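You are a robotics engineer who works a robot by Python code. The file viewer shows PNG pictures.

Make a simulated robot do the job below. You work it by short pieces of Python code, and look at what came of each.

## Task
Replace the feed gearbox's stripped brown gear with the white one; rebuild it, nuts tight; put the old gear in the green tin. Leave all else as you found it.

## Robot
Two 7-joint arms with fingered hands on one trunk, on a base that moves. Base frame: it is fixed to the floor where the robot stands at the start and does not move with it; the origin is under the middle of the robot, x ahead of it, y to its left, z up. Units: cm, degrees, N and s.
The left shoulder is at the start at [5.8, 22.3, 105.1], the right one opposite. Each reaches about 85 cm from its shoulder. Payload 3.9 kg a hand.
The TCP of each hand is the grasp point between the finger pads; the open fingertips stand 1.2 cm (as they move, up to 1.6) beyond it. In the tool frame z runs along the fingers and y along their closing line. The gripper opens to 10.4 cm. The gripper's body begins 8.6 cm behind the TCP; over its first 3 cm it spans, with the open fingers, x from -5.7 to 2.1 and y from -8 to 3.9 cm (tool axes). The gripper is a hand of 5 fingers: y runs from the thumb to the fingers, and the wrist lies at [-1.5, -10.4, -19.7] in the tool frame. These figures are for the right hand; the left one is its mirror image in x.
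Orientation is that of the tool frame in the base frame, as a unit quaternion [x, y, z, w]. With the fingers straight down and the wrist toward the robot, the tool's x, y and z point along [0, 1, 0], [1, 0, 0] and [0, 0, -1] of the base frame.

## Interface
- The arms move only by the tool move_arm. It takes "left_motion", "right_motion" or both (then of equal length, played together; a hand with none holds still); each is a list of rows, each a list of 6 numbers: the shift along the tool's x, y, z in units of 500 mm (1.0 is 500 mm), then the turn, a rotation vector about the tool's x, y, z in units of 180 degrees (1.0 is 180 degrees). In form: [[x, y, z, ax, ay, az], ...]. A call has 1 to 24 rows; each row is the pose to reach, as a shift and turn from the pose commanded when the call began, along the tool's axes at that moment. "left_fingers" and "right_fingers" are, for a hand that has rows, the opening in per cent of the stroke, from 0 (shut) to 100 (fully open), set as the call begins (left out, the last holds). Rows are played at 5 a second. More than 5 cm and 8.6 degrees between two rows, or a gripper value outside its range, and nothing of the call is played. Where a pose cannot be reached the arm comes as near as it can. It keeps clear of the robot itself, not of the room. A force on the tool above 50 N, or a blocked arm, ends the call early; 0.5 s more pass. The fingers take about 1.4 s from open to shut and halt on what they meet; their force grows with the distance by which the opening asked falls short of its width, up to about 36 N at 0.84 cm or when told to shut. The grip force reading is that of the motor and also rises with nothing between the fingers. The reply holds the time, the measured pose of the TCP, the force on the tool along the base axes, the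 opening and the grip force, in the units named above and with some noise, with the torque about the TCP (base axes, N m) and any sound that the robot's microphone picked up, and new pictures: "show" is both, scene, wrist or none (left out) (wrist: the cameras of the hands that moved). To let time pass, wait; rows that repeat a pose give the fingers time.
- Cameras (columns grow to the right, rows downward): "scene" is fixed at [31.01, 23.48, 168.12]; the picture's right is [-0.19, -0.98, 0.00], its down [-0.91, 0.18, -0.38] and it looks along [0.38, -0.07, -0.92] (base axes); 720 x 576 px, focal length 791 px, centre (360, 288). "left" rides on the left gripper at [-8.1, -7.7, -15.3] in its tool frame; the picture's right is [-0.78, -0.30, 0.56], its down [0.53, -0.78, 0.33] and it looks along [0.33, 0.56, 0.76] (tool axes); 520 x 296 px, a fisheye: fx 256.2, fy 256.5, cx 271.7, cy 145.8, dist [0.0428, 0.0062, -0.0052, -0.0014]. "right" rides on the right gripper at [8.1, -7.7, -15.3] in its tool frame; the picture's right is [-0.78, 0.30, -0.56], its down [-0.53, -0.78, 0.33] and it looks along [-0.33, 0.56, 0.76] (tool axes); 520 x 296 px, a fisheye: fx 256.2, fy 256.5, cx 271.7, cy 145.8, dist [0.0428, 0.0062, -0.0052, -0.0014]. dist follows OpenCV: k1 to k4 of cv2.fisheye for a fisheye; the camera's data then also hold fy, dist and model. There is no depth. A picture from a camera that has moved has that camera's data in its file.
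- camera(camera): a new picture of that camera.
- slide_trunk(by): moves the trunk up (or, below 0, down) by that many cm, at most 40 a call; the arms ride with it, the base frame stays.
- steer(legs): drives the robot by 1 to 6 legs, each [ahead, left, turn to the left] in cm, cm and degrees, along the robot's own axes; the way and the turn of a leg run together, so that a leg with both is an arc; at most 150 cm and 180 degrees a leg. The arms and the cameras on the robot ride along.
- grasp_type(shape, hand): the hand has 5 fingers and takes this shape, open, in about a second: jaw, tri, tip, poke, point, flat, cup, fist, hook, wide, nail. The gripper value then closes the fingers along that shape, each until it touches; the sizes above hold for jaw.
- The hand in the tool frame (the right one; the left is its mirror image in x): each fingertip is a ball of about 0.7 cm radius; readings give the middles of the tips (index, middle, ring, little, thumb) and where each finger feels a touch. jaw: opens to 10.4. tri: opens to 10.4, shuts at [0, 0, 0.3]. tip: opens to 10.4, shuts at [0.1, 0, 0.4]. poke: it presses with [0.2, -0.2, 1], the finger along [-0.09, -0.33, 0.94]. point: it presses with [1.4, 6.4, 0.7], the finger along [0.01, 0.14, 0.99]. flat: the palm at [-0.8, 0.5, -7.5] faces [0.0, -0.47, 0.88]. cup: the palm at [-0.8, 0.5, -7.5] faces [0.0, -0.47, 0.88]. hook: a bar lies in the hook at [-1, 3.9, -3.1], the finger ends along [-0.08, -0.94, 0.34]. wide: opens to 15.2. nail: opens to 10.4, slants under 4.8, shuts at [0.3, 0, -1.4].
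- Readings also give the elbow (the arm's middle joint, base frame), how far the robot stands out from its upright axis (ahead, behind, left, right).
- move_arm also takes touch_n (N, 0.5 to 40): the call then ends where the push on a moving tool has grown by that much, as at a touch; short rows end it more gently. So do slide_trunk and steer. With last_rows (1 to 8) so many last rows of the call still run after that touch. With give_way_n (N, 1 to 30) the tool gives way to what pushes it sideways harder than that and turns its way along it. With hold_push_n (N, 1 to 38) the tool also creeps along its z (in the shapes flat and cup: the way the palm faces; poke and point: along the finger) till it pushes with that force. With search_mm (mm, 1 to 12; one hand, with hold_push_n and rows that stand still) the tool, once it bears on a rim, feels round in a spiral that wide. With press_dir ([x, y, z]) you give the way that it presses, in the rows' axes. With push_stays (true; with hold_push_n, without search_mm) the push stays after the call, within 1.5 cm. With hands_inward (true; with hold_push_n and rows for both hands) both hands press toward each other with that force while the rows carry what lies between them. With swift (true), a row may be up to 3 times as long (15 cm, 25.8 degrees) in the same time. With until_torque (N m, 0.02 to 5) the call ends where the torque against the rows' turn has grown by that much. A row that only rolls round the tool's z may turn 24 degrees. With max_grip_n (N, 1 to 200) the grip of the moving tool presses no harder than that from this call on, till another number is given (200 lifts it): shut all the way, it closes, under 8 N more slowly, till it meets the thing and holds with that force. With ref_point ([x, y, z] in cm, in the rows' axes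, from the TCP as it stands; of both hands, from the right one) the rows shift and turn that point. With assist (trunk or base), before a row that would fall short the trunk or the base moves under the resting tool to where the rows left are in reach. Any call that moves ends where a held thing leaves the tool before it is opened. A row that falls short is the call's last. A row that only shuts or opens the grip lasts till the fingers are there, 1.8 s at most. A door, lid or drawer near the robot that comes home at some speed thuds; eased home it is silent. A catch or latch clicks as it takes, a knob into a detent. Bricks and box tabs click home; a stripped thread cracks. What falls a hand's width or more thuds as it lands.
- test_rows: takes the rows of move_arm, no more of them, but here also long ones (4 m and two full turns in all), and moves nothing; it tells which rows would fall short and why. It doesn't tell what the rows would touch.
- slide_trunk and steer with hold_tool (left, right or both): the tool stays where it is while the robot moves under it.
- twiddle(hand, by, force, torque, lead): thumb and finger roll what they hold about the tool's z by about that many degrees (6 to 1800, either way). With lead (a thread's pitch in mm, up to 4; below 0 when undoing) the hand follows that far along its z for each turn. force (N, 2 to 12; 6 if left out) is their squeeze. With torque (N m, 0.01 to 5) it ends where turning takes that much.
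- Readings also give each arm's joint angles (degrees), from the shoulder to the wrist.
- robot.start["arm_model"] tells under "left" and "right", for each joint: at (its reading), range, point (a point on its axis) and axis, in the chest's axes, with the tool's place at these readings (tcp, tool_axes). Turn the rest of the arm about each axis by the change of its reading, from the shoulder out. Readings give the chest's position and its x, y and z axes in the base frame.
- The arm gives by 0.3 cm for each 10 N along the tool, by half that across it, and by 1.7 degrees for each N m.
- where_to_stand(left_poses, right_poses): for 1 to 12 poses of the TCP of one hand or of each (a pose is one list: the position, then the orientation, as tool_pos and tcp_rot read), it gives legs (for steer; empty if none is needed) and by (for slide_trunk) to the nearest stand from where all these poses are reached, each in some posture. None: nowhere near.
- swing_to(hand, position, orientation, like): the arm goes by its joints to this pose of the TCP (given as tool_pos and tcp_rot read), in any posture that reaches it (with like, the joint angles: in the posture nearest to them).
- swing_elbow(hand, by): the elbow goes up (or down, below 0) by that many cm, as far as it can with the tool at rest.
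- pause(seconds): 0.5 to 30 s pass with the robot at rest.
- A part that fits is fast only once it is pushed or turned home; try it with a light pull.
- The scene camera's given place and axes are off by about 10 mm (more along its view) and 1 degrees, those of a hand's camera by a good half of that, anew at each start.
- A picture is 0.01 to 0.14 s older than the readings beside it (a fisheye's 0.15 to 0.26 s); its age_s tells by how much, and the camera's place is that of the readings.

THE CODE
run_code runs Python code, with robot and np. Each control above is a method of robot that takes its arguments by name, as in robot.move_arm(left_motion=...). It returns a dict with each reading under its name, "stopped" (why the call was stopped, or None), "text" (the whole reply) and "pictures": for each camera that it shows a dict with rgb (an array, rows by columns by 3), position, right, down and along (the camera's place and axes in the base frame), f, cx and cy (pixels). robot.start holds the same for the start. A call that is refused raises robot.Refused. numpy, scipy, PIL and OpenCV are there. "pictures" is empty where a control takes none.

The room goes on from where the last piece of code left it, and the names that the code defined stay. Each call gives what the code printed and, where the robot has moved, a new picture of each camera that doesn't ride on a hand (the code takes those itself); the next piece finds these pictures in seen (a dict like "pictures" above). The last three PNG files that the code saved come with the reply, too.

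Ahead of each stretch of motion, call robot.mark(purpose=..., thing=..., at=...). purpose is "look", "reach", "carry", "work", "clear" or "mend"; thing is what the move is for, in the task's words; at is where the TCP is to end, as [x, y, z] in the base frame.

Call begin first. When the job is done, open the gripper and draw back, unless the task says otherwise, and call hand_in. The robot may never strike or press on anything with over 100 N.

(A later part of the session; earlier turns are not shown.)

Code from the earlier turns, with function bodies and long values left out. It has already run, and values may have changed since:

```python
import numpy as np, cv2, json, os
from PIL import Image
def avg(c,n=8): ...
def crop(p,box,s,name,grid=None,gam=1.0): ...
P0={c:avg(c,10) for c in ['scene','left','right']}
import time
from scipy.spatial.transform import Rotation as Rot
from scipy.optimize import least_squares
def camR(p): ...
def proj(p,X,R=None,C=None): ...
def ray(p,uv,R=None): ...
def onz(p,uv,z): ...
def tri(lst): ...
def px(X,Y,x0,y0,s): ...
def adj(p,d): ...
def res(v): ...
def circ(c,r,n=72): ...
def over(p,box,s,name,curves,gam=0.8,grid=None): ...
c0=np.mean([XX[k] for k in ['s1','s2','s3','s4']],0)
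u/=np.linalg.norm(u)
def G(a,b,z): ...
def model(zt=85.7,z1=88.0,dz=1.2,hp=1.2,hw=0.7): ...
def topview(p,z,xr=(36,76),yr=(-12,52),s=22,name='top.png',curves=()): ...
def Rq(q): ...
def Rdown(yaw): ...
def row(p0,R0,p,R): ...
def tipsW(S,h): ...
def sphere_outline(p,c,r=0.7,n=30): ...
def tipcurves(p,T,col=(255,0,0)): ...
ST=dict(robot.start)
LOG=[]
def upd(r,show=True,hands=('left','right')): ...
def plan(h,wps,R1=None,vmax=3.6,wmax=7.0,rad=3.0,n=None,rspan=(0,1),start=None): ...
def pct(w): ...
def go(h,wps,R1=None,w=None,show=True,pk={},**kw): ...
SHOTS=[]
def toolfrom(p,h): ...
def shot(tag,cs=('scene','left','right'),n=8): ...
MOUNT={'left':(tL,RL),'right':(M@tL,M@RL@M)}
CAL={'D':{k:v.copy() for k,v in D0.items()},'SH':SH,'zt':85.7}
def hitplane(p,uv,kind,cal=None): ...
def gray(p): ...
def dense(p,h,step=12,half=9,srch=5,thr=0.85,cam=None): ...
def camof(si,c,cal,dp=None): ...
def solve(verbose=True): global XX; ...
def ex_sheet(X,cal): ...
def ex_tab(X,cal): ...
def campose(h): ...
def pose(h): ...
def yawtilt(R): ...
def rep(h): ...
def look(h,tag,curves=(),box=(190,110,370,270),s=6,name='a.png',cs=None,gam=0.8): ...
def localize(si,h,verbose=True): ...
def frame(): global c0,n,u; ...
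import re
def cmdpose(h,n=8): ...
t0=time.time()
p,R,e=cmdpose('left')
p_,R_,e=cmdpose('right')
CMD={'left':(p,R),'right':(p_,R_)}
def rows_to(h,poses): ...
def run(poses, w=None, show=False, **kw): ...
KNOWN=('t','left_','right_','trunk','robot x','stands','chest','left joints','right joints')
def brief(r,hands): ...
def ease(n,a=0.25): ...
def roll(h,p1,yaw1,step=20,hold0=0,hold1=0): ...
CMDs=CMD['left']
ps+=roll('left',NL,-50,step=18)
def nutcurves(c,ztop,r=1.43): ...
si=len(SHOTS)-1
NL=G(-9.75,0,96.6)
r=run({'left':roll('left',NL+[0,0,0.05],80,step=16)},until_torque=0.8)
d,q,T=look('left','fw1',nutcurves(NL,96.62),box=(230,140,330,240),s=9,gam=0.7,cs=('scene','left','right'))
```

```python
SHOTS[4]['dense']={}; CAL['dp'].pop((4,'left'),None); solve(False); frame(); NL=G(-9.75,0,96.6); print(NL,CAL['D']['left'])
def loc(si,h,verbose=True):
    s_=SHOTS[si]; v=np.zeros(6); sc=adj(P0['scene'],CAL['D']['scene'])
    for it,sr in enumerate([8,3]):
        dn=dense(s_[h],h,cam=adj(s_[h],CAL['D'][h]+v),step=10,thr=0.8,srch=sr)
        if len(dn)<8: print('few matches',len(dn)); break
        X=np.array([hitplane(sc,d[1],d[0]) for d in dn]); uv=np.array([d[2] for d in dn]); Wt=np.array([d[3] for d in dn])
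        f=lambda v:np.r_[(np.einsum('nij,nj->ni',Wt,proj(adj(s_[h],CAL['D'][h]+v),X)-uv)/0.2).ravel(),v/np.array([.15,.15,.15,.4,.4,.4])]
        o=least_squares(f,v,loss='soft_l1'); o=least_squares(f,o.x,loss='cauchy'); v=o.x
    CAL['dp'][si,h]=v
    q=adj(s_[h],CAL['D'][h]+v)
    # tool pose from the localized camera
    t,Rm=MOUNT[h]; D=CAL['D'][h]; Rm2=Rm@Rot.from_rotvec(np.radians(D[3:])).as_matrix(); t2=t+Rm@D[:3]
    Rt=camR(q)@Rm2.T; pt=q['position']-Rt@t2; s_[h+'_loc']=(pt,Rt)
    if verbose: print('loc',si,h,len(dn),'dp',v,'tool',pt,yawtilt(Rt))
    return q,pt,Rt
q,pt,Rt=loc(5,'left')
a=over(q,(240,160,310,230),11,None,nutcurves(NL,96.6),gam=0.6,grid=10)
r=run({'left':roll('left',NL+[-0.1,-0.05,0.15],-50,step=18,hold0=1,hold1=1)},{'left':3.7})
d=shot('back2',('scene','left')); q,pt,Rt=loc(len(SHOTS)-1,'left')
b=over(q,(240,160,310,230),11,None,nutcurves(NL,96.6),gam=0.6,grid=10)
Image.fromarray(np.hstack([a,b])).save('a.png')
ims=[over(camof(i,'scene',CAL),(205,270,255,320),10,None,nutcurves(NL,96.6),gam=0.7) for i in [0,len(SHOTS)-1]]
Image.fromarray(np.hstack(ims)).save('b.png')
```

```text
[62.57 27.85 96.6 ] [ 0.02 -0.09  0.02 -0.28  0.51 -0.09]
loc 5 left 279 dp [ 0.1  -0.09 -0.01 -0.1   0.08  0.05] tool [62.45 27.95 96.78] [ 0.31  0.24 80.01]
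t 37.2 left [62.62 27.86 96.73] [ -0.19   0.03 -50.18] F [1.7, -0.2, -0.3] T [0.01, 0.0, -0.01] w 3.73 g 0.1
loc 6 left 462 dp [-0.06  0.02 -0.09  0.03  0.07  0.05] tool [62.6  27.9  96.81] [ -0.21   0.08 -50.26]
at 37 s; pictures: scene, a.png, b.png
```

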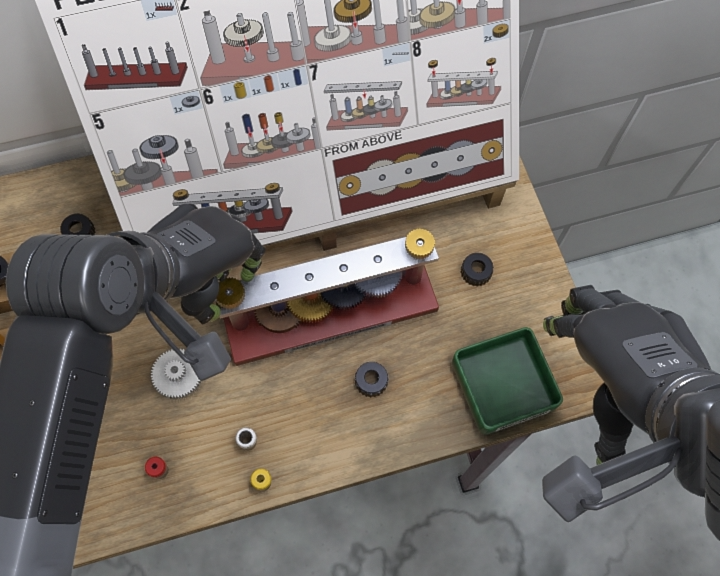

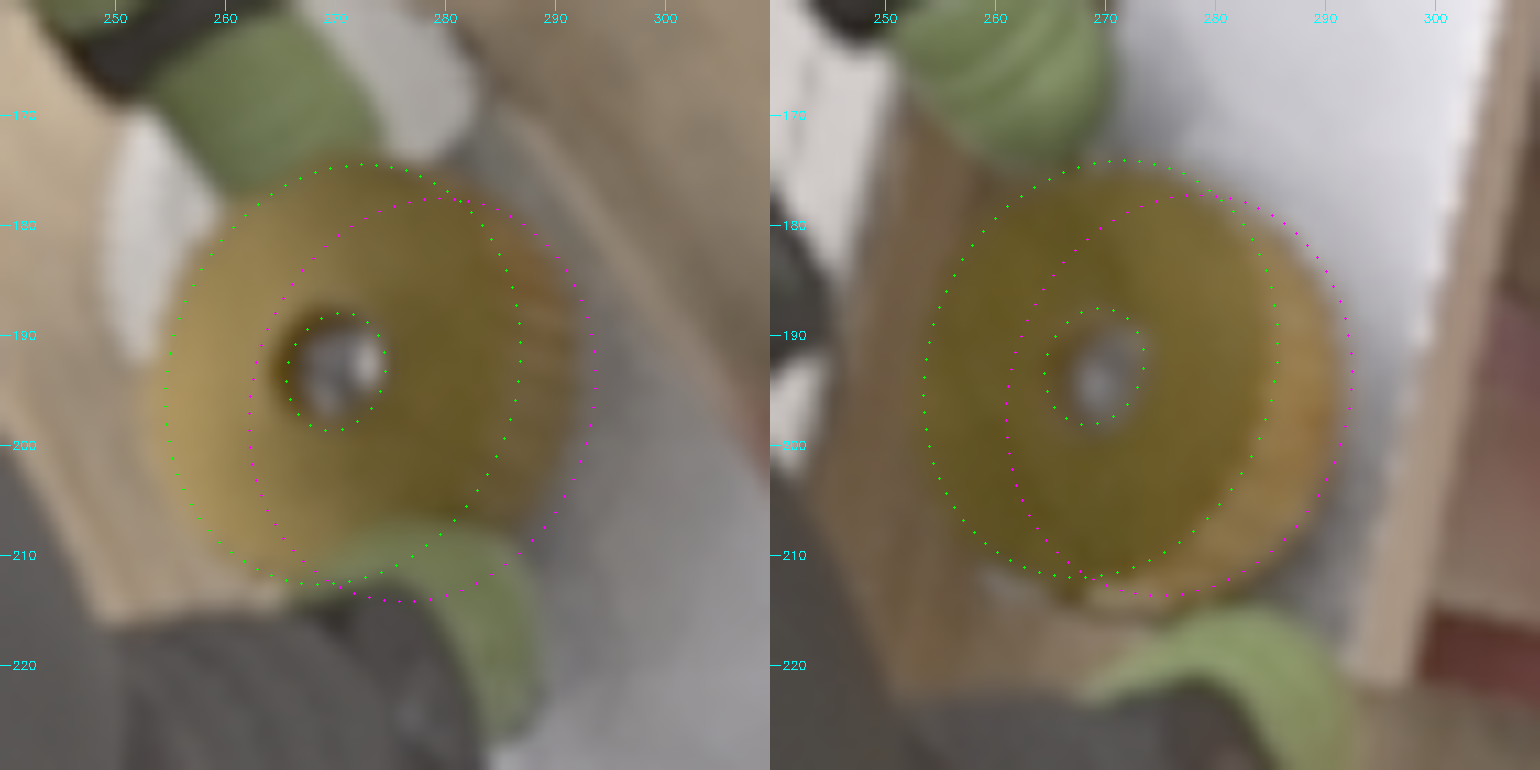

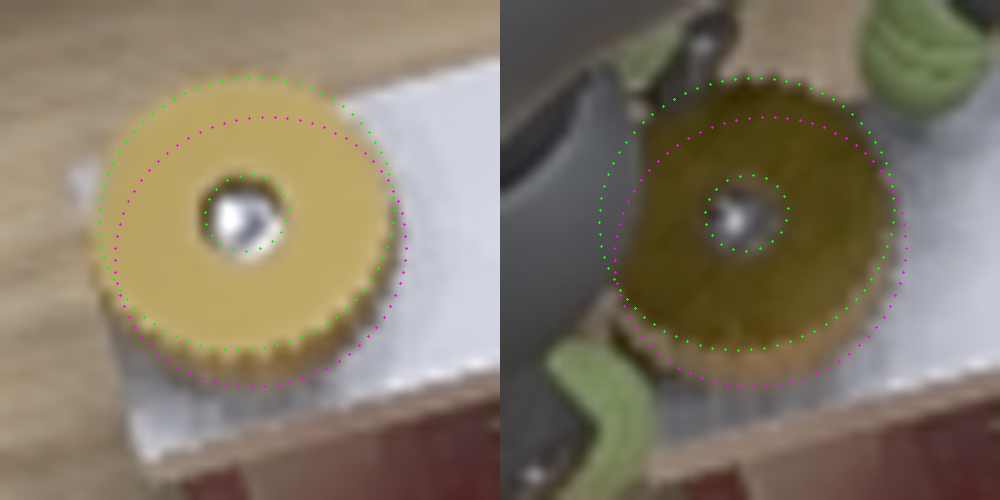

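```python
from scipy.ndimage import map_coordinates
def edges(q,pts,closed=True,srch=2.5,minG=2.0,feat=None):
    # pts: 3D curve samples; returns index, matched pixel, normal, strength
    uv=proj(q,pts); tg=np.gradient(uv,axis=0); tg/=np.linalg.norm(tg,axis=1,keepdims=True); nr=np.c_[tg[:,1],-tg[:,0]]
    img=cv2.cvtColor(np.clip(q['rgb']/255,0,1).astype(np.float32),cv2.COLOR_RGB2Lab); img=cv2.GaussianBlur(img,(0,0),0.6)
    if feat is not None: img=img*np.array(feat,np.float32)
    ts=np.arange(-srch-0.5,srch+0.51,0.125); out=[]
    for i in range(len(uv)):
        pr=0
        for o in (-1,0,1):
            S_=uv[i]+ts[:,None]*nr[i]+o*tg[i]
            pr=pr+np.stack([map_coordinates(img[...,k],[S_[:,1],S_[:,0]],order=1,mode='nearest') for k in range(3)],-1)/3
        g=np.linalg.norm(pr[8:]-pr[:-8],axis=1); j=g.argmax()
        if j==0 or j==len(g)-1 or g[j]<minG: continue
        w=np.clip(g-0.7*g[j],0,None); w[np.abs(np.arange(len(g))-j)>10]=0; t=(w*ts[4:-4]).sum()/w.sum()
        out.append((i,uv[i]+t*nr[i],nr[i],g[j]))
    return out
def silh(q,c,r,h,n=60):
    # silhouette of an upright cylinder whose top centre is c: far top arc + near bottom arc (offsets from c in units of r,h)
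    v=np.array(q['position'])-c; a0=np.arctan2(v[1],v[0]); a=a0+np.radians(np.linspace(105,255,n//2)); b=a0+np.radians(np.linspace(-75,75,n//2))
    return [np.c_[np.cos(a),np.sin(a),0*a],np.c_[np.cos(b),np.sin(b),-1+0*b]]
def fitcyl(qs,v0,free,feat=(0.5,1,1.5),its=3,srch=2.5,arcs=(0,1),prior=None):
    v=np.array(v0,float)  # x,y,ztop,r,h
    for it in range(its):
        E=[]
        for q in qs:
            for ai,o in enumerate(silh(q,v[:3],v[3],v[4])):
                if ai not in arcs: continue
                e=edges(q,v[:3]+o*[v[3],v[3],v[4]],srch=srch if it==0 else 1.5,feat=feat)
                if e: E.append((q,o[[x[0] for x in e]],np.array([x[1] for x in e]),np.array([x[2] for x in e]),np.array([x[3] for x in e])))
        def f(z):
            w=v.copy(); w[free]=z
            return np.concatenate([((proj(q,w[:3]+o*[w[3],w[3],w[4]])-uv)*nr).sum(1)/0.3*np.sqrt(np.minimum(g/6,1)) for q,o,uv,nr,g in E])
        o=least_squares(f,v[free],loss='cauchy'); v[free]=o.x
    return v,len(o.fun),np.median(np.abs(o.fun))*0.3
qs=[camof(0,'scene',CAL),camof(0,'left',CAL),camof(1,'left',CAL),camof(2,'left',CAL)]
vL,n_,m_=fitcyl(qs,[62.55,27.9,96.6,1.45,1.0],[0,1,2,3,4]); print('L',vL.round(3),n_,m_)
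qs=[camof(0,'scene',CAL),camof(0,'right',CAL),camof(1,'left',CAL),camof(2,'left',CAL)]
vR,n_,m_=fitcyl(qs,[63.67,8.36,96.6,1.45,1.0],[0,1,2,3,4]); print('R',vR.round(3),n_,m_)
loc(4,'left')
for i,c in [(0,'scene'),(2,'left'),(3,'left'),(4,'left'),(4,'scene'),(5,'left'),(6,'left'),(6,'scene')]:
    if c in SHOTS[i]:
        v,n_,m_=fitcyl([camof(i,c,CAL)],vL,[2]); print(i,c,v[2].round(3),n_,m_)
```

```text
L [62.56 27.91 96.74  1.39  1.13] 240 0.1636569310371461
R [63.69  8.34 96.64  1.43  1.02] 232 0.1451136752801508
loc 4 left 465 dp [-0.03 -0.25 -0.02 -0.87 -0.41 -1.26] tool [62.75 27.95 96.8 ] [ -0.06  -0.   -48.52]
0 scene 96.787 60 0.12479277440833594
2 left 96.7 60 0.13626955011435293
3 left 96.768 56 0.16441370162864402
4 left 96.718 56 0.1390255101587784
5 left 96.799 56 0.30925885354044735
6 left 96.754 57 0.07355863404366574
6 scene 96.735 47 0.1713976621132818
at 37 s; pictures: none, as the robot has not moved
```

```python
def lead_in(h,ps,k=1):
    # first row: a tiny part of the way, to give the fingers time
    p0,R0=CMD[h]; p1,R1=ps[0]; rv=Rot.from_matrix(R0.T@R1).as_rotvec()
    return [(p0+(p1-p0)*f,R0@Rot.from_rotvec(rv*f).as_matrix()) for f in np.linspace(0.12,0.3,k)]+ps
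def nutz(h,v0,tag='m'):
    d=shot(tag,(h,),n=4); q,pt,Rt=loc(len(SHOTS)-1,h,False); v,n_,m_=fitcyl([q],v0,[2]); print('   nut top %.3f (%d, %.2f) tool'%(v[2],n_,m_),pt); return v[2],q
zn=96.76; tot=230; H=[]
A_=np.array([62.45,27.83]); B_=np.array([62.66,27.85])
for k in range(3):
    y0=-50 if k==0 else -60
    r=run({'left':lead_in('left',roll('left',[*B_,zn-0.12+0.05],90,step=18))},{'left':0},max_grip_n=10,until_torque=0.8); tot+=90-y0
    if r['stopped']: break
    r=run({'left':lead_in('left',roll('left',[*A_,zn-0.12+0.05],-60,step=20,hold1=1))},{'left':3.6})
    zn,q=nutz('left',[*vL[:2],zn+0.05,*vL[3:]]); H.append((tot,zn))
print(H)
over(q,(230,150,320,240),10,'a.png',nutcurves(vL,zn,1.4),gam=0.6,grid=10)
```

```text
t 40.1 left [62.53 28.06 96.92] [ 0.18 -0.25 90.11] F [0.2, 2.7, 0.7] T [0.01, 0.0, -0.02] w 2.62 g 9.6 left_touch=[[-0.02, 1.37, 0.37], None, None, None, [0.01, -1.54, 0.22]]
t 42.7 left [62.57 27.8  96.74] [ -0.11  -0.26 -60.24] F [0.5, 0.0, -0.1] T [-0.02, 0.0, 0.01] w 3.7 g 0.0
   nut top 96.794 (58, 0.25) tool [62.58 27.77 96.82]
t 45.4 left [62.69 28.01 96.74] [ 0.11  0.18 89.88] F [0.8, 1.4, -0.1] T [0.02, 0.02, -0.04] w 2.37 g 10.2 left_touch=[[0.04, 1.48, 0.41], None, None, None, [0.06, -1.36, 0.31]]
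t 48.0 left [62.52 27.82 96.65] [ -0.28  -0.04 -60.25] F [-0.2, 0.2, -0.2] T [0.0, 0.01, 0.0] w 3.58 g 0.1
   nut top 96.839 (57, 0.25) tool [62.6  27.79 96.81]
t 50.8 left [62.64 28.1  96.76] [ 0.11 -0.36 90.39] F [3.5, 3.2, 0.7] T [0.03, 0.0, -0.04] w 2.41 g 10.0 left_touch=[[0.11, 1.3, 0.4], None, None, None, [0.11, -1.5, 0.2]]
t 54.3 left [62.48 27.91 96.76] [ -0.16  -0.17 -60.31] F [0.5, 0.3, -0.2] T [0.01, -0.01, 0.02] w 3.73 g 0.0
   nut top 96.884 (57, 0.27) tool [62.57 27.84 96.89]
[(370, np.float64(96.79364102712515)), (520, np.float64(96.8390591625255)), (670, np.float64(96.88356272373197))]
at 54 s; pictures: scene, a.png
```

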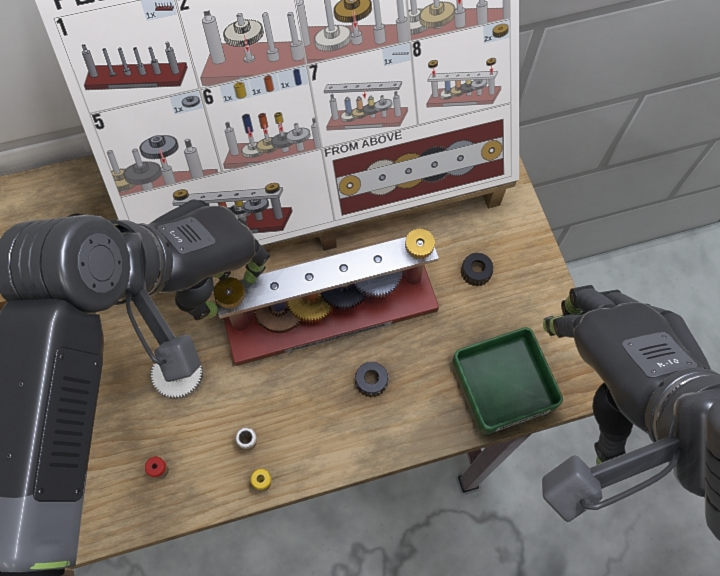

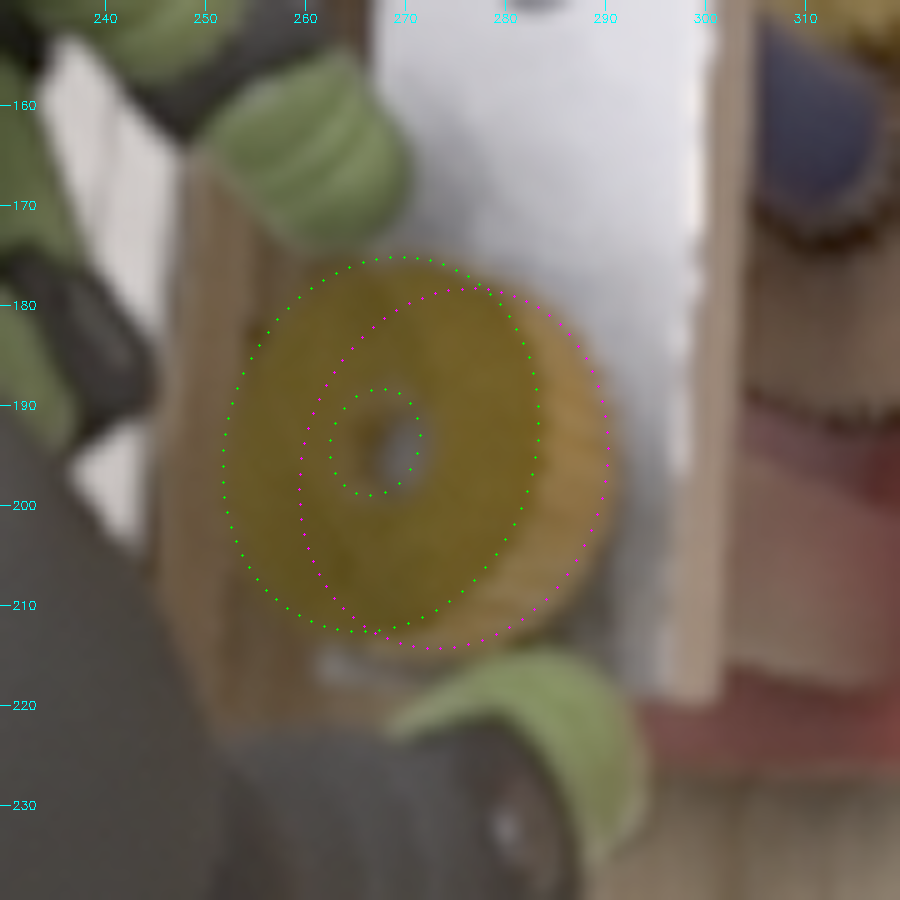

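```python
def undo(h,vN,A_,B_,ya,yb,N,dz=-0.14,pull=0.16):
    global zn,tot
    for k in range(N):
        R0=CMD[h][1]; y0=np.degrees(np.arctan2(R0[1,1],R0[0,1])); rise=(yb-y0)/3600
        ps=lead_in(h,roll(h,[*B_,zn+dz+rise],yb,step=19)); top=(np.array([*B_,zn+dz+rise+pull]),Rdown(yb))
        r=run({h:ps+[top]*3},{h:0},max_grip_n=10,until_torque=0.8); tot+=yb-y0
        if r['stopped']: return 'stopped'
        z2,q=nutz(h,[*vN[:2],zn+rise,*vN[3:]]); Fz=r[h+'_force'][2]
        print('   tot',round(tot),'expected %.2f'%(zn+rise),'Fz',Fz)
        if Fz>-1.0: return 'maybe off'
        r=run({h:lead_in(h,roll(h,[*A_,zn+dz+rise],ya,step=21,hold1=1))},{h:3.6})
        zn,q=nutz(h,[*vN[:2],zn+rise,*vN[3:]]); H.append((round(tot),round(zn,3)))
    return 'more'
A_=np.array([62.45,27.88]); B_=np.array([62.6,27.78])
print(robot.test_rows(left_motion=rows_to('left',[(np.array([*A_,96.8]),Rdown(-80))]))['text'])
print(undo('left',vL,A_,B_,-80,90,2)); print(H); print(LOG[-1]['text'])
q=camof(len(SHOTS)-1,'left',CAL); over(q,(230,150,320,240),10,'a.png',nutcurves(vL,zn,1.4),gam=0.6,grid=10)
```

```text
every row is in reach
left fingertips at the last pose, as now bent (base frame): [[62.9, 25.4, 96.4], [63.2, 28.4, 101.5], [64.8, 29.0, 102.3], [65.8, 29.4, 103.0], [62.0, 30.4, 96.5]]
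t 57.5 left [62.55 28.01 96.96] [-0.04 -0.17 89.9 ] F [-0.8, 2.5, -2.2] T [0.05, 0.01, -0.04] w 2.42 g 10.2 left_mean force=[-0.46, 2.57, -1.05] left_touch=[[0.04, 1.37, 0.38], None, None, None, [-0.01, -1.39, 0.22]]
   nut top 97.007 (56, 0.19) tool [62.55 28.01 96.93]
   tot 820 expected 96.93 Fz -2.2
t 60.3 left [62.54 27.98 96.92] [ -0.22  -0.28 -79.89] F [-0.2, 0.5, -0.3] T [0.0, -0.03, -0.03] w 3.61 g 0.0
   nut top 96.910 (59, 0.24) tool [62.5  27.81 96.94]
t 63.8 left [62.57 28.05 96.94] [ 0.32  0.03 90.21] F [1.3, 3.0, -2.7] T [0.04, 0.0, -0.01] w 2.45 g 10.3 left_mean force=[0.95, 2.48, -2.58] left_touch=[[-0.14, 1.45, 0.42], None, None, None, [-0.03, -1.42, 0.27]]
   nut top 97.058 (56, 0.17) tool [62.56 27.96 96.94]
   tot 990 expected 96.96 Fz -2.7
t 66.6 left [62.62 27.78 96.99] [ -0.32  -0.1  -80.1 ] F [-0.1, 0.2, -0.9] T [-0.02, 0.0, 0.01] w 3.83 g 0.0
   nut top 96.966 (57, 0.28) tool [62.53 27.83 96.91]
more
[(370, np.float64(96.79364102712515)), (520, np.float64(96.8390591625255)), (670, np.float64(96.88356272373197)), (820, np.float64(96.91)), (990, np.float64(96.966))]
t: 66.6
left_tool_pos: [62.54, 27.87, 96.84]
left_tcp_rot: [0.996, 0.087, -0.002, 0.003]
left_force: [-0.1, 0.2, -0.9]
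left_ft_torque: [-0.02, 0.0, 0.01]
left_gripper_width: 3.83
left_grasp_force: 0.0
left_shape: tip
left_fingertips: [[0.05, 2.5, 0.39], [0.88, -0.45, -4.73], [2.53, -0.72, -5.47], [3.7, -0.73, -6.22], [0.01, -2.59, 0.34]]
left_joint angles: [108.8, 37.8, -83.7, 46.3, 122.1, -90.2, -67.0]
left_elbow: [32.47, 41.1, 109.82]
right_tool_pos: [43.73, 0.96, 106.68]
right_tcp_rot: [0.707, 0.707, -0.001, 0.001]
right_force: [-0.4, 1.2, 0.5]
right_ft_torque: [-0.04, -0.02, 0.0]
right_gripper_width: 10.37
right_grasp_force: 0.0
right_shape: jaw
right_fingertips: [[0.58, 5.83, 0.34], [-1.1, 5.93, 0.46], [-2.87, 5.93, 0.0], [-4.28, 5.67, -1.94], [0.03, -5.96, 0.17]]
right_joint angles: [117.8, 14.6, -67.8, 106.6, -103.5, 111.1, -94.1]
right_elbow: [35.91, -28.8, 115.68]
left joints allow a turn about the tool's z of: [20.0, -200.0]
trunk travel left (down, up): [-17.5, 21.7]
robot x, y, heading: [0.04, 0.11, 0.2]
stands out: [69.0, 42.3, 47.5, 35.1]
chest position: [2.14, 0.17, 105.75]
chest axes: [[0.9857, -0.0001, -0.1685], [-0.0001, 1.0, -0.0012], [0.1685, 0.0012, 0.9857]]
at 67 s; pictures: scene, a.png
```

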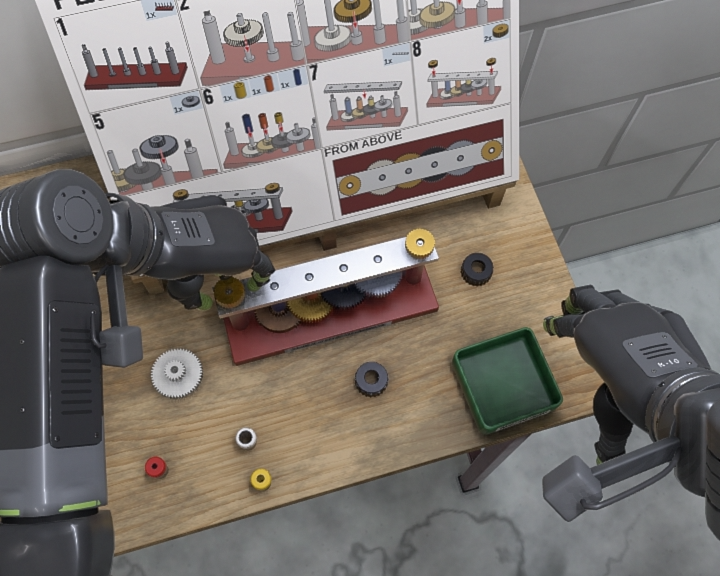

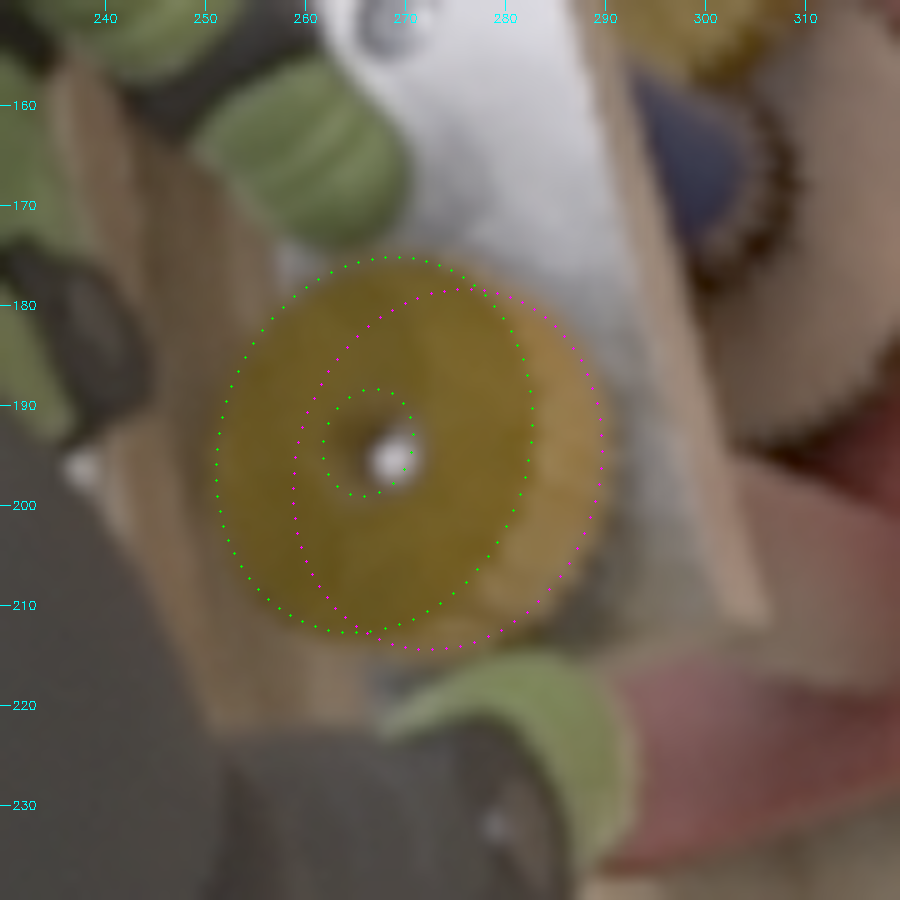

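```python
def undo(h,vN,A_,B_,ya,yb,N,dz=-0.14,pull=0.2):
    global zn,tot
    for k in range(N):
        R0=CMD[h][1]; y0=np.degrees(np.arctan2(R0[1,1],R0[0,1])); rise=(yb-y0)/3600
        ps=lead_in(h,roll(h,[*B_,zn+dz+rise],yb,step=19)); top=(np.array([*B_,zn+dz+rise+pull]),Rdown(yb))
        r=run({h:ps+[top]*3},{h:0},max_grip_n=10,until_torque=0.8); tot+=yb-y0
        if r['stopped']: return 'stopped'
        z2,q=nutz(h,[*vN[:2],zn+rise,*vN[3:]]); Fz=(2*r[h+'_mean force'][2]+r[h+'_force'][2])/3
        print('   tot',round(tot),'expected %.2f'%(zn+rise),'Fz %.2f'%Fz)
        if Fz>-1.1: return 'maybe off'
        r=run({h:lead_in(h,roll(h,[*A_,zn+dz+rise],ya,step=21,hold1=1))},{h:3.6})
        z3,q=nutz(h,[*vN[:2],zn+rise,*vN[3:]]); zn=(z3+zn+rise)/2; H.append((round(tot),round(float(z3),3)))
    return 'more'
A_=np.array([62.45,27.93]); B_=np.array([62.57,27.92])
print(undo('left',vL,A_,B_,-80,90,4)); print(H)
q=camof(len(SHOTS)-1,'left',CAL); over(q,(230,150,320,240),10,'a.png',nutcurves(vL,zn,1.4),gam=0.6,grid=10)
```

```text
t 69.9 left [62.61 27.96 97.07] [-0.03  0.22 90.11] F [-1.0, 0.3, -2.9] T [0.02, 0.0, -0.03] w 2.48 g 10.0 left_mean force=[-0.38, 0.45, -2.37] left_touch=[[-0.03, 1.48, 0.45], None, None, None, [0.01, -1.46, 0.28]]
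   nut top 97.104 (53, 0.19) tool [62.54 27.93 97.04]
   tot 1160 expected 97.01 Fz -2.55
t 73.0 left [62.41 27.88 96.87] [ -0.32  -0.36 -80.29] F [0.0, -0.1, 0.2] T [0.02, 0.01, 0.01] w 3.55 g 0.1
   nut top 97.000 (58, 0.28) tool [62.55 27.87 97.03]
t 76.2 left [62.69 28.07 97.  ] [ 0.09  0.41 89.78] F [-0.4, 0.4, -1.6] T [0.01, 0.01, -0.02] w 2.46 g 10.2 left_mean force=[-0.19, 0.72, -1.69] left_touch=[[-0.03, 1.41, 0.37], None, None, None, [-0.02, -1.36, 0.25]]
   nut top 97.158 (55, 0.24) tool [62.5  28.   97.04]
   tot 1330 expected 97.05 Fz -1.66
t 79.0 left [62.42 27.8  96.87] [ -0.33  -0.22 -80.25] F [0.2, 0.3, 0.3] T [0.01, 0.0, 0.01] w 3.6 g 0.0
   nut top 97.071 (58, 0.28) tool [62.55 27.87 97.02]
t 82.6 left [62.58 27.94 97.  ] [-0.11  0.29 89.96] F [1.7, -0.3, -3.9] T [-0.03, -0.01, -0.01] w 2.46 g 10.6 left_mean force=[0.69, 0.55, -3.35] left_touch=[[0.03, 1.38, 0.36], None, None, None, [0.01, -1.42, 0.31]]
   nut top 97.205 (54, 0.15) tool [62.53 27.99 97.16]
   tot 1500 expected 97.11 Fz -3.53
t 85.5 left [62.47 27.96 96.99] [ -0.04  -0.14 -80.34] F [1.0, -0.3, 1.1] T [0.01, -0.06, 0.02] w 3.7 g 0.1
   nut top 97.117 (60, 0.31) tool [62.56 27.91 97.06]
t 88.8 left [62.56 28.01 97.15] [-0.    0.39 89.94] F [-1.7, 0.6, -1.1] T [0.02, 0.0, -0.02] w 2.45 g 9.6 left_mean force=[-1.49, -0.07, -0.15] left_touch=[[0.06, 1.4, 0.47], None, None, None, [-0.08, -1.39, 0.18]]
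   nut top 97.236 (55, 0.23) tool [62.53 27.98 97.19]
   tot 1670 expected 97.16 Fz -0.47
maybe off
[(370, np.float64(96.79364102712515)), (520, np.float64(96.8390591625255)), (670, np.float64(96.88356272373197)), (820, np.float64(96.91)), (990, np.float64(96.966)), (1160, 97.0), (1330, 97.071), (1500, 97.117)]
at 89 s; pictures: scene, a.png
```

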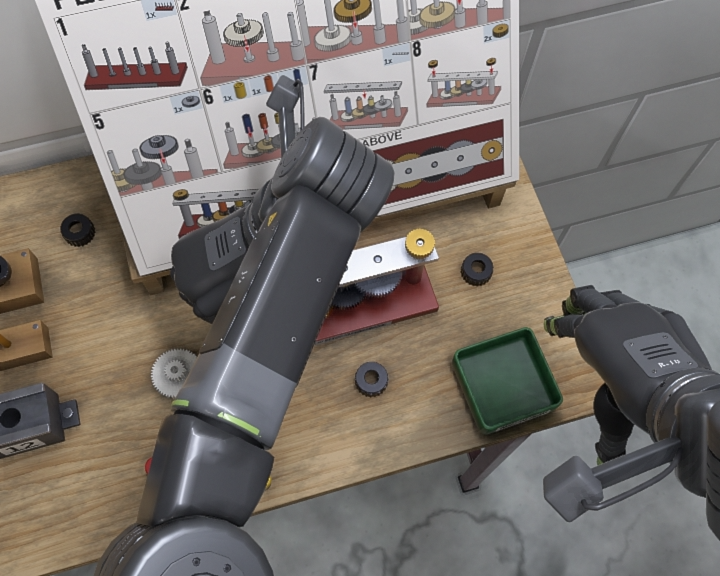

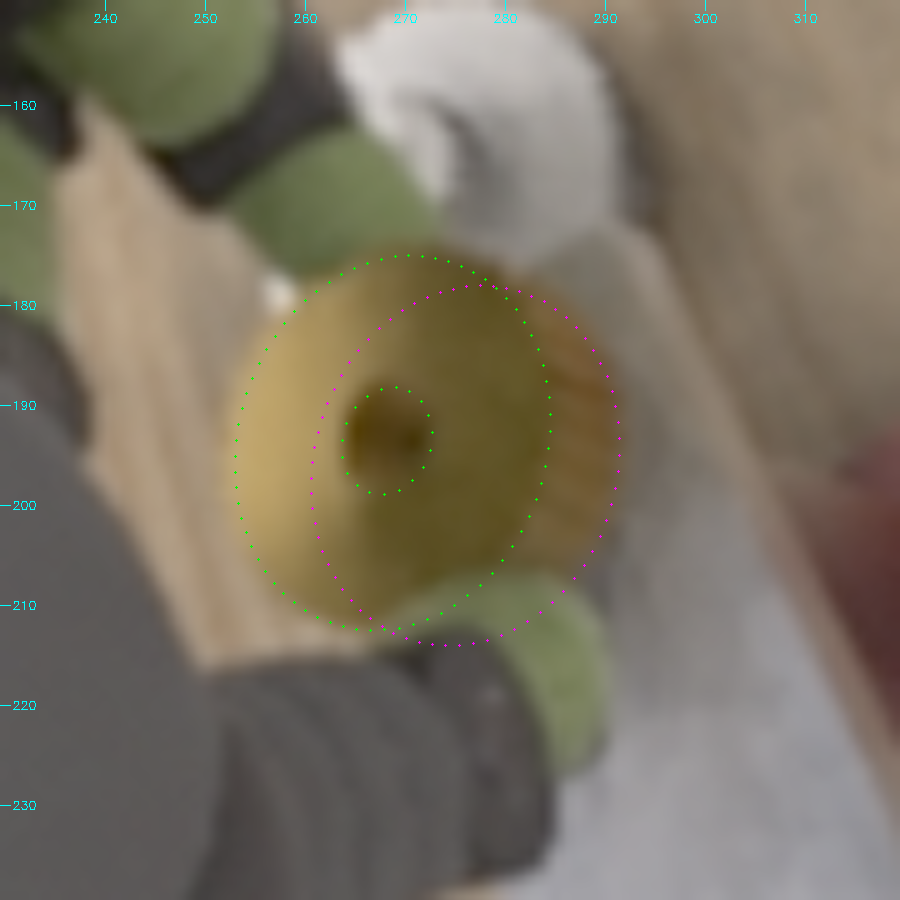

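```python
p,R=CMD['left']
r=run({'left':[(p+[0,0,0.15],R)]+[(p+[0,0,0.3],R)]*3})
z2,q=nutz('left',[*vL[:2],97.35,*vL[3:]])
over(q,(230,150,320,240),10,'a.png',nutcurves(vL,z2,1.4),gam=0.6,grid=10)
```

```text
t 89.7 left [62.54 28.02 97.47] [ 0.01  0.37 89.89] F [-1.0, 0.1, -0.8] T [0.02, 0.04, -0.01] w 2.45 g 9.6 left_mean force=[-0.09, -0.03, -0.95] left_touch=[[0.05, 1.48, 0.4], None, None, None, [-0.13, -1.38, 0.33]]
   nut top 97.552 (51, 0.31) tool [62.53 27.99 97.54]
at 90 s; pictures: scene, a.png
```

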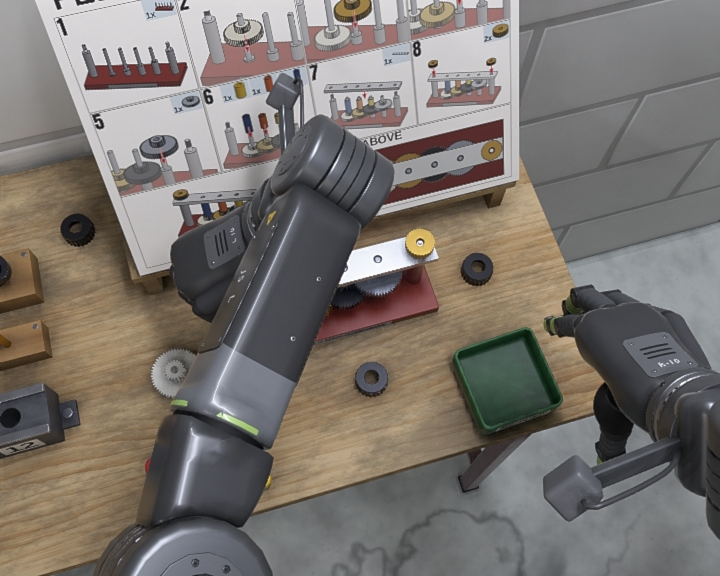

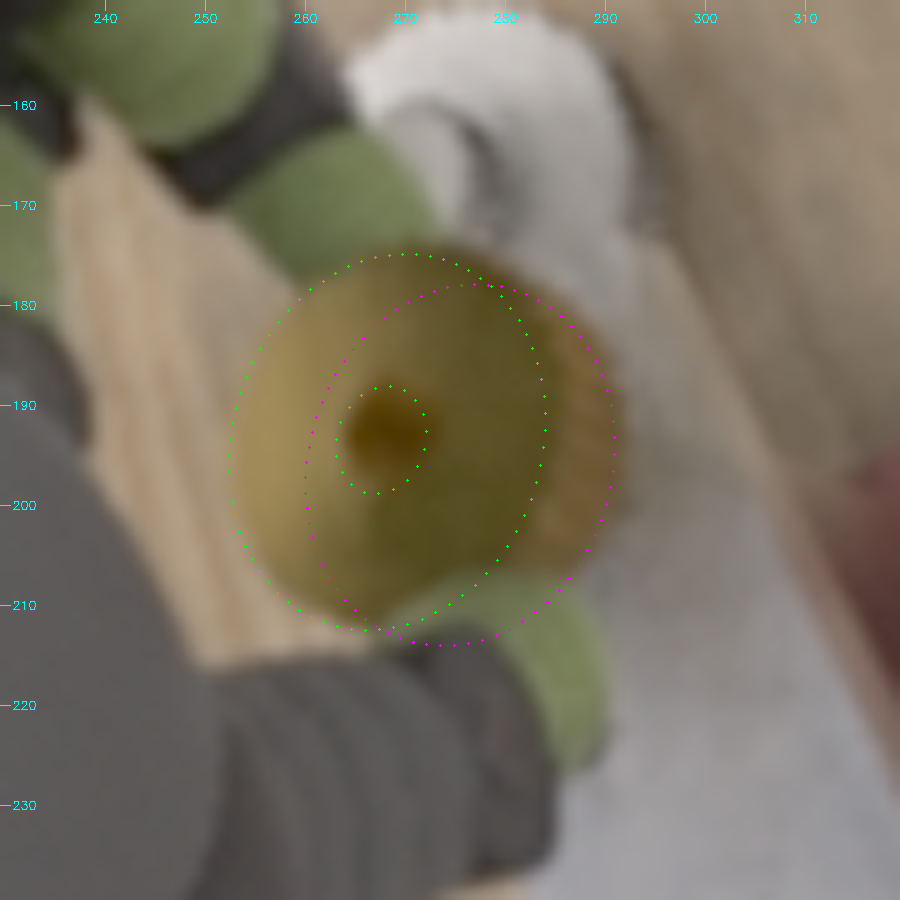

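```python
def path(h,wps,yaw1=None,vmax=3.4,wmax=7.6,rad=3.0,n=None,rspan=(0,1),hold=0,start=None,R1=None):
    p0,R0=CMD[h] if start is None else start
    if R1 is None: R1=R0 if yaw1 is None else Rdown(yaw1)
    rows=plan(h,wps,R1,vmax=vmax,wmax=wmax,rad=rad,n=n,rspan=rspan,start=(p0,R0))
    ps=[(p0+R0@np.array(r[:3])*50,R0@Rot.from_rotvec(np.array(r[3:])*np.pi).as_matrix()) for r in rows]
    return ps+[ps[-1]]*hold
def down(h,dz,step=0.25,**kw):
    p,R=CMD[h]; n=int(np.ceil(dz/step)); return run({h:[(p-[0,0,dz*(i+1)/n],R) for i in range(n)]},**kw)
ZT=85.98
PARK={'nutL':np.array([53.3,33.8])}
robot.mark(purpose='carry',thing='left nut',at=[53.3,33.8,87.5])
p,R=CMD['left']
ps=[(p+[0,0,z],R) for z in (0.5,1.3)]
ps+=path('left',[p+[0,0,3.5],[55,33,98],[*PARK['nutL'],93],[*PARK['nutL'],88.4]],3.3,start=ps[-1],rspan=(0.03,0.8),rad=2.5,n=20,hold=1)
r=run({'left':ps})
d=shot('nutLdown',('scene','left','right')); q,pt,Rt=loc(len(SHOTS)-1,'left')
crop(d['left'],(0,0,520,296),3,'a.png',20); crop(d['right'],(0,0,260,148),6,'b.png',20,0.8)
```

```text
t 94.5 left [53.29 33.87 88.4 ] [0.03 0.22 3.28] F [0.6, 0.6, -0.9] T [-0.04, -0.02, -0.01] w 2.43 g 10.0 left_touch=[[0.0, 1.46, 0.38], None, None, None, [0.01, -1.39, 0.34]]
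loc 22 left 290 dp [-0.15 -0.05 -0.04  0.06  0.01 -0.06] tool [53.37 33.93 88.53] [-0.02  0.15  3.28]
at 95 s; pictures: scene, a.png, b.png
```

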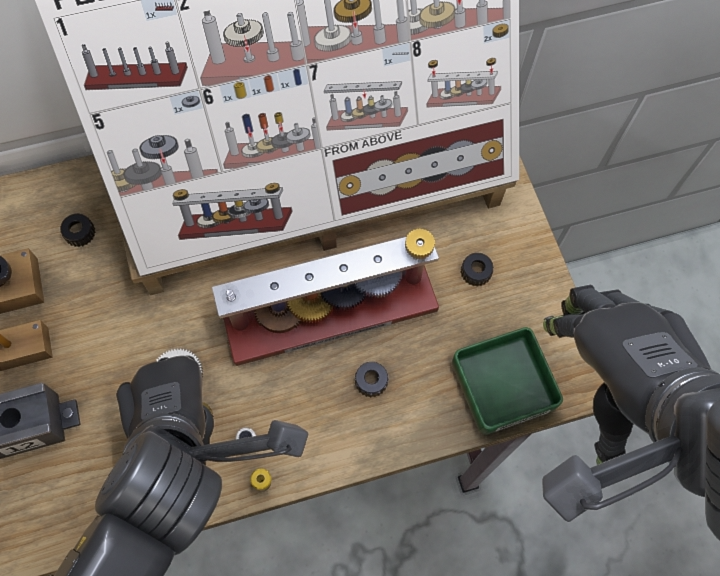

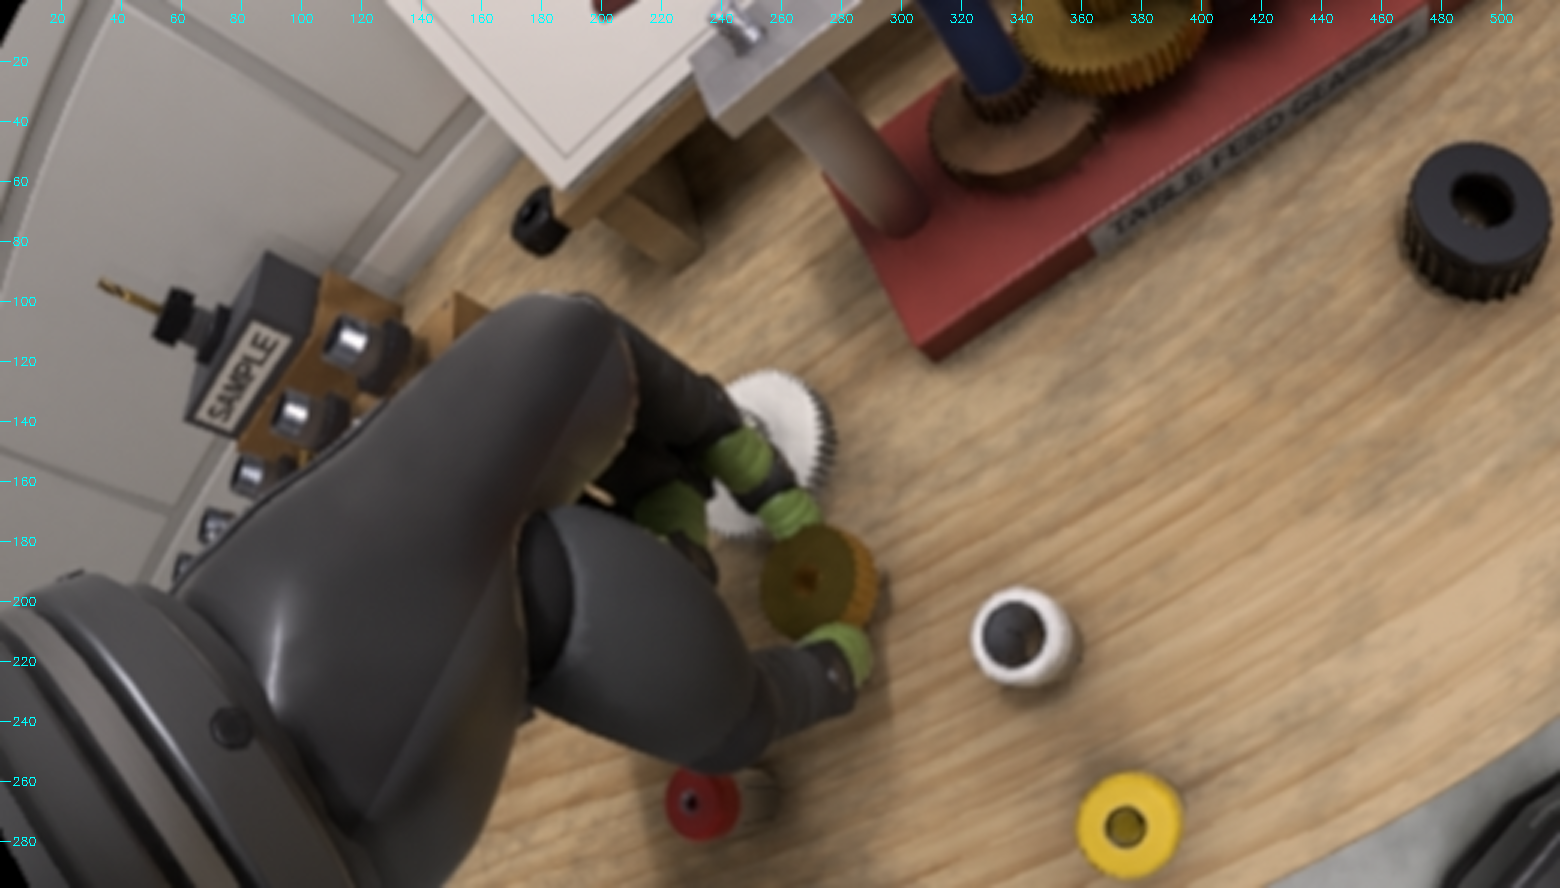

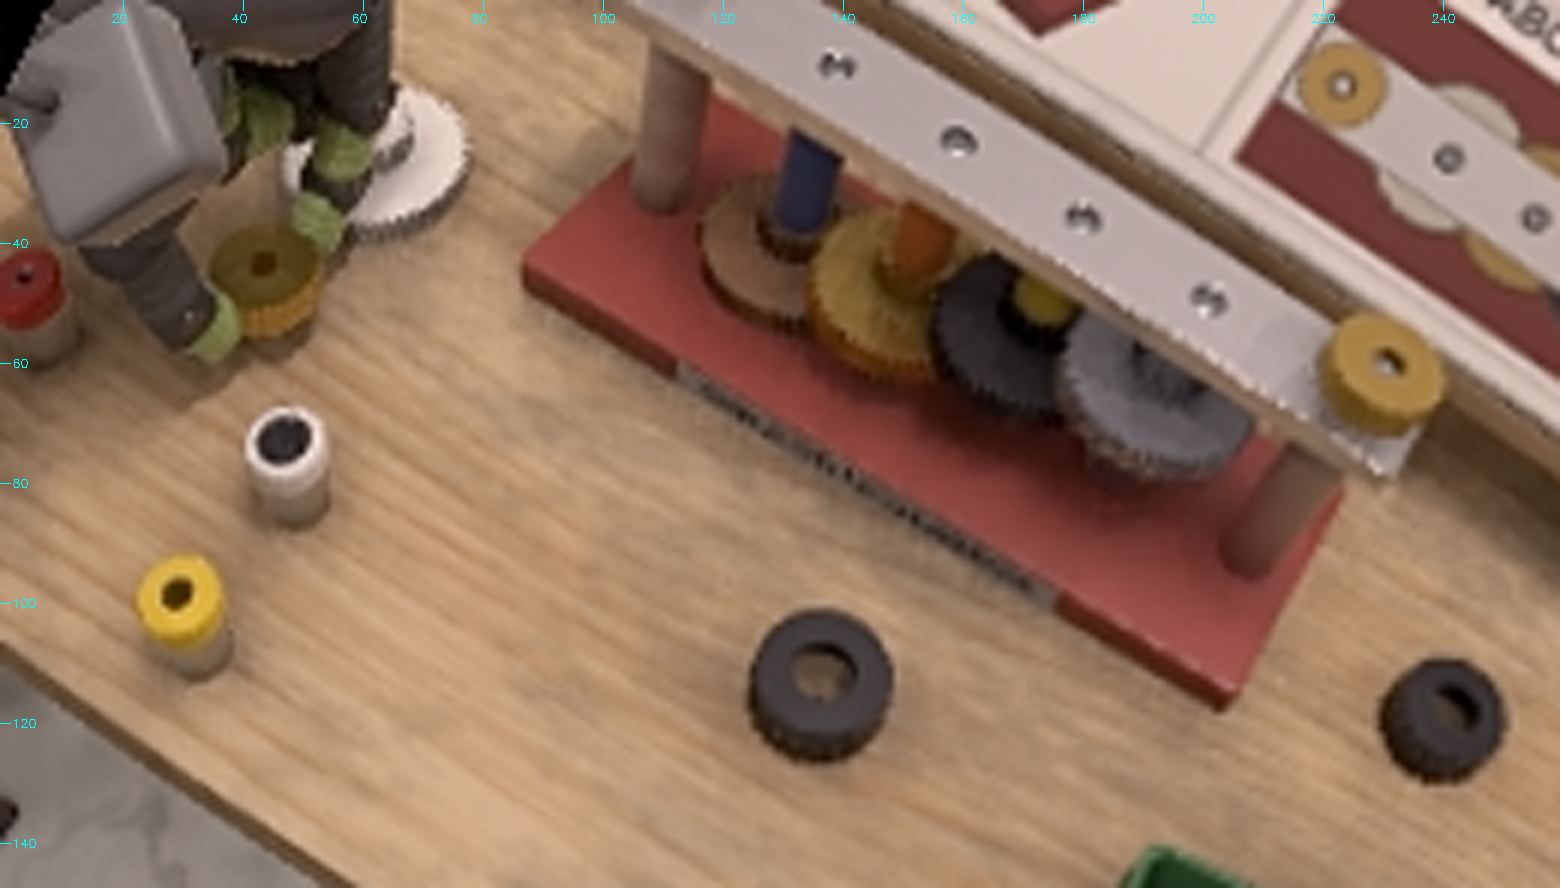

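```python
r=down('left',1.3,0.18,touch_n=2.0); print(r['text'][-300:]); print(CMD['left'][0])
```

```text
t 96.9 left [53.4  33.81 87.33] [-0.01  0.17  3.35] F [0.2, -0.2, -0.1] T [0.03, -0.02, 0.01] w 2.48 g 9.9 left_touch=[[0.0, 1.36, 0.39], None, None, None, [-0.06, -1.51, 0.37]]
    ["stopped in row 8 (left hand): the force on the tool changed by as much as was asked; the commanded pose now lies on the row's line, as far along as the tool got"]
3, 59.8, 35.2]
chest position: [2.02, 0.12, 105.81]
chest axes: [[0.9862, -0.0003, -0.1658], [0.0, 1.0, -0.0016], [0.1658, 0.0016, 0.9862]]
stopped in row 8 (left hand): the force on the tool changed by as much as was asked; the commanded pose now lies on the row's line, as far along as the tool got
[53.3  33.81 87.28]
at 97 s; pictures: scene
```

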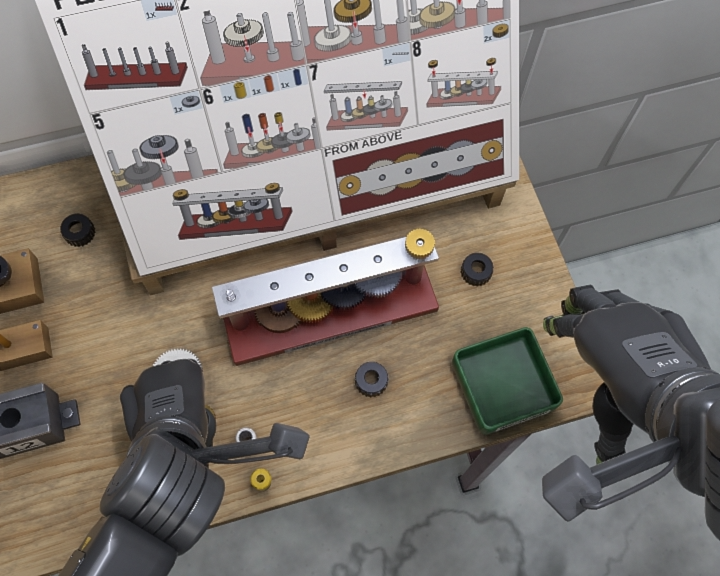

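```python
PARK['nutL_cmd']=CMD['left'][0].copy()
robot.mark(purpose='clear',thing='left nut',at=[54,38,97])
p,R=CMD['left']
ps=[(p+[0,0,0.02],R),(p+[0,0,0.1],R)]; ps+=path('left',[p+[0,0,5],[54,38,97]],start=ps[-1],vmax=2.6,hold=0)
r=run({'left':ps},{'left':3.8})
NR=np.array([63.68,8.35,96.5])
for yw in [-90,-70,-50,-30,0,60,90,110,130,150]:
    ps=[(NR+[0,0,5],Rdown(10)),(NR,Rdown(10)),(NR,Rdown(yw))]
    print(yw,robot.test_rows(right_motion=rows_to('right',ps))['text'].split('\n')[0][:200])
d=shot('nutLparked',('scene','left','right'))
a=crop(d['right'],(0,0,110,100),8,None,20,0.8); b=crop(d['scene'],(130,340,240,440),8,None,20,0.8); Image.fromarray(np.hstack([a,b])).save('a.png')
crop(d['left'],(0,0,520,296),3,'b.png',20)
```

```text
t 99.8 left [54.   38.11 97.15] [0.08 0.19 3.31] F [0.6, 0.4, -0.2] T [0.0, -0.01, -0.02] w 3.79 g 0.0
-90 right hand would fall short: row 3 (row 3: the arm would meet the robot's body; short by 0.0 cm and 49.0 degrees; no clear posture reaches the last pose from here; it does with the base 14.1 cm ahead 
-70 right hand would fall short: row 3 (row 3: the arm would meet the robot's body; short by 0.0 cm and 29.0 degrees; no clear posture reaches the last pose from here; it does with the base 7.1 cm ahead a
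-50 right hand would fall short: row 3 (row 3: joint 2 at its end (1 is at the shoulder); short by 0.0 cm and 9.0 degrees; no clear posture reaches the last pose from here; it does with the base 10.0 cm a
-30 every row is in reach
0 every row is in reach
60 right hand would fall short: row 3 (row 3: joint 7 at its end (1 is at the shoulder); short by 0.0 cm and 13.0 degrees; another posture of the arm reaches the last pose; with assist the robot looks fo
90 right hand would fall short: row 3 (row 3: joint 7 at its end (1 is at the shoulder); short by 0.1 cm and 44.0 degrees; the last pose is in reach with the trunk moved by -5.0 cm; with assist the robot
110 right hand would fall short: row 3 (row 3: joint 7 at its end (1 is at the shoulder); short by 0.0 cm and 63.0 degrees; no clear posture reaches the last pose from here; it does with the base 10.0 cm 
130 right hand would fall short: row 3 (row 3: joint 7 at its end (1 is at the shoulder); short by 0.0 cm and 84.0 degrees; no clear posture reaches the last pose from here; it does with the base 20.0 cm 
150 right hand would fall short: row 3 (row 3: joint 7 at its end (1 is at the shoulder); short by 0.0 cm and 104.0 degrees; no clear posture reaches the last pose from here; it does with the base 20.0 cm
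at 100 s; pictures: scene, a.png, b.png
```

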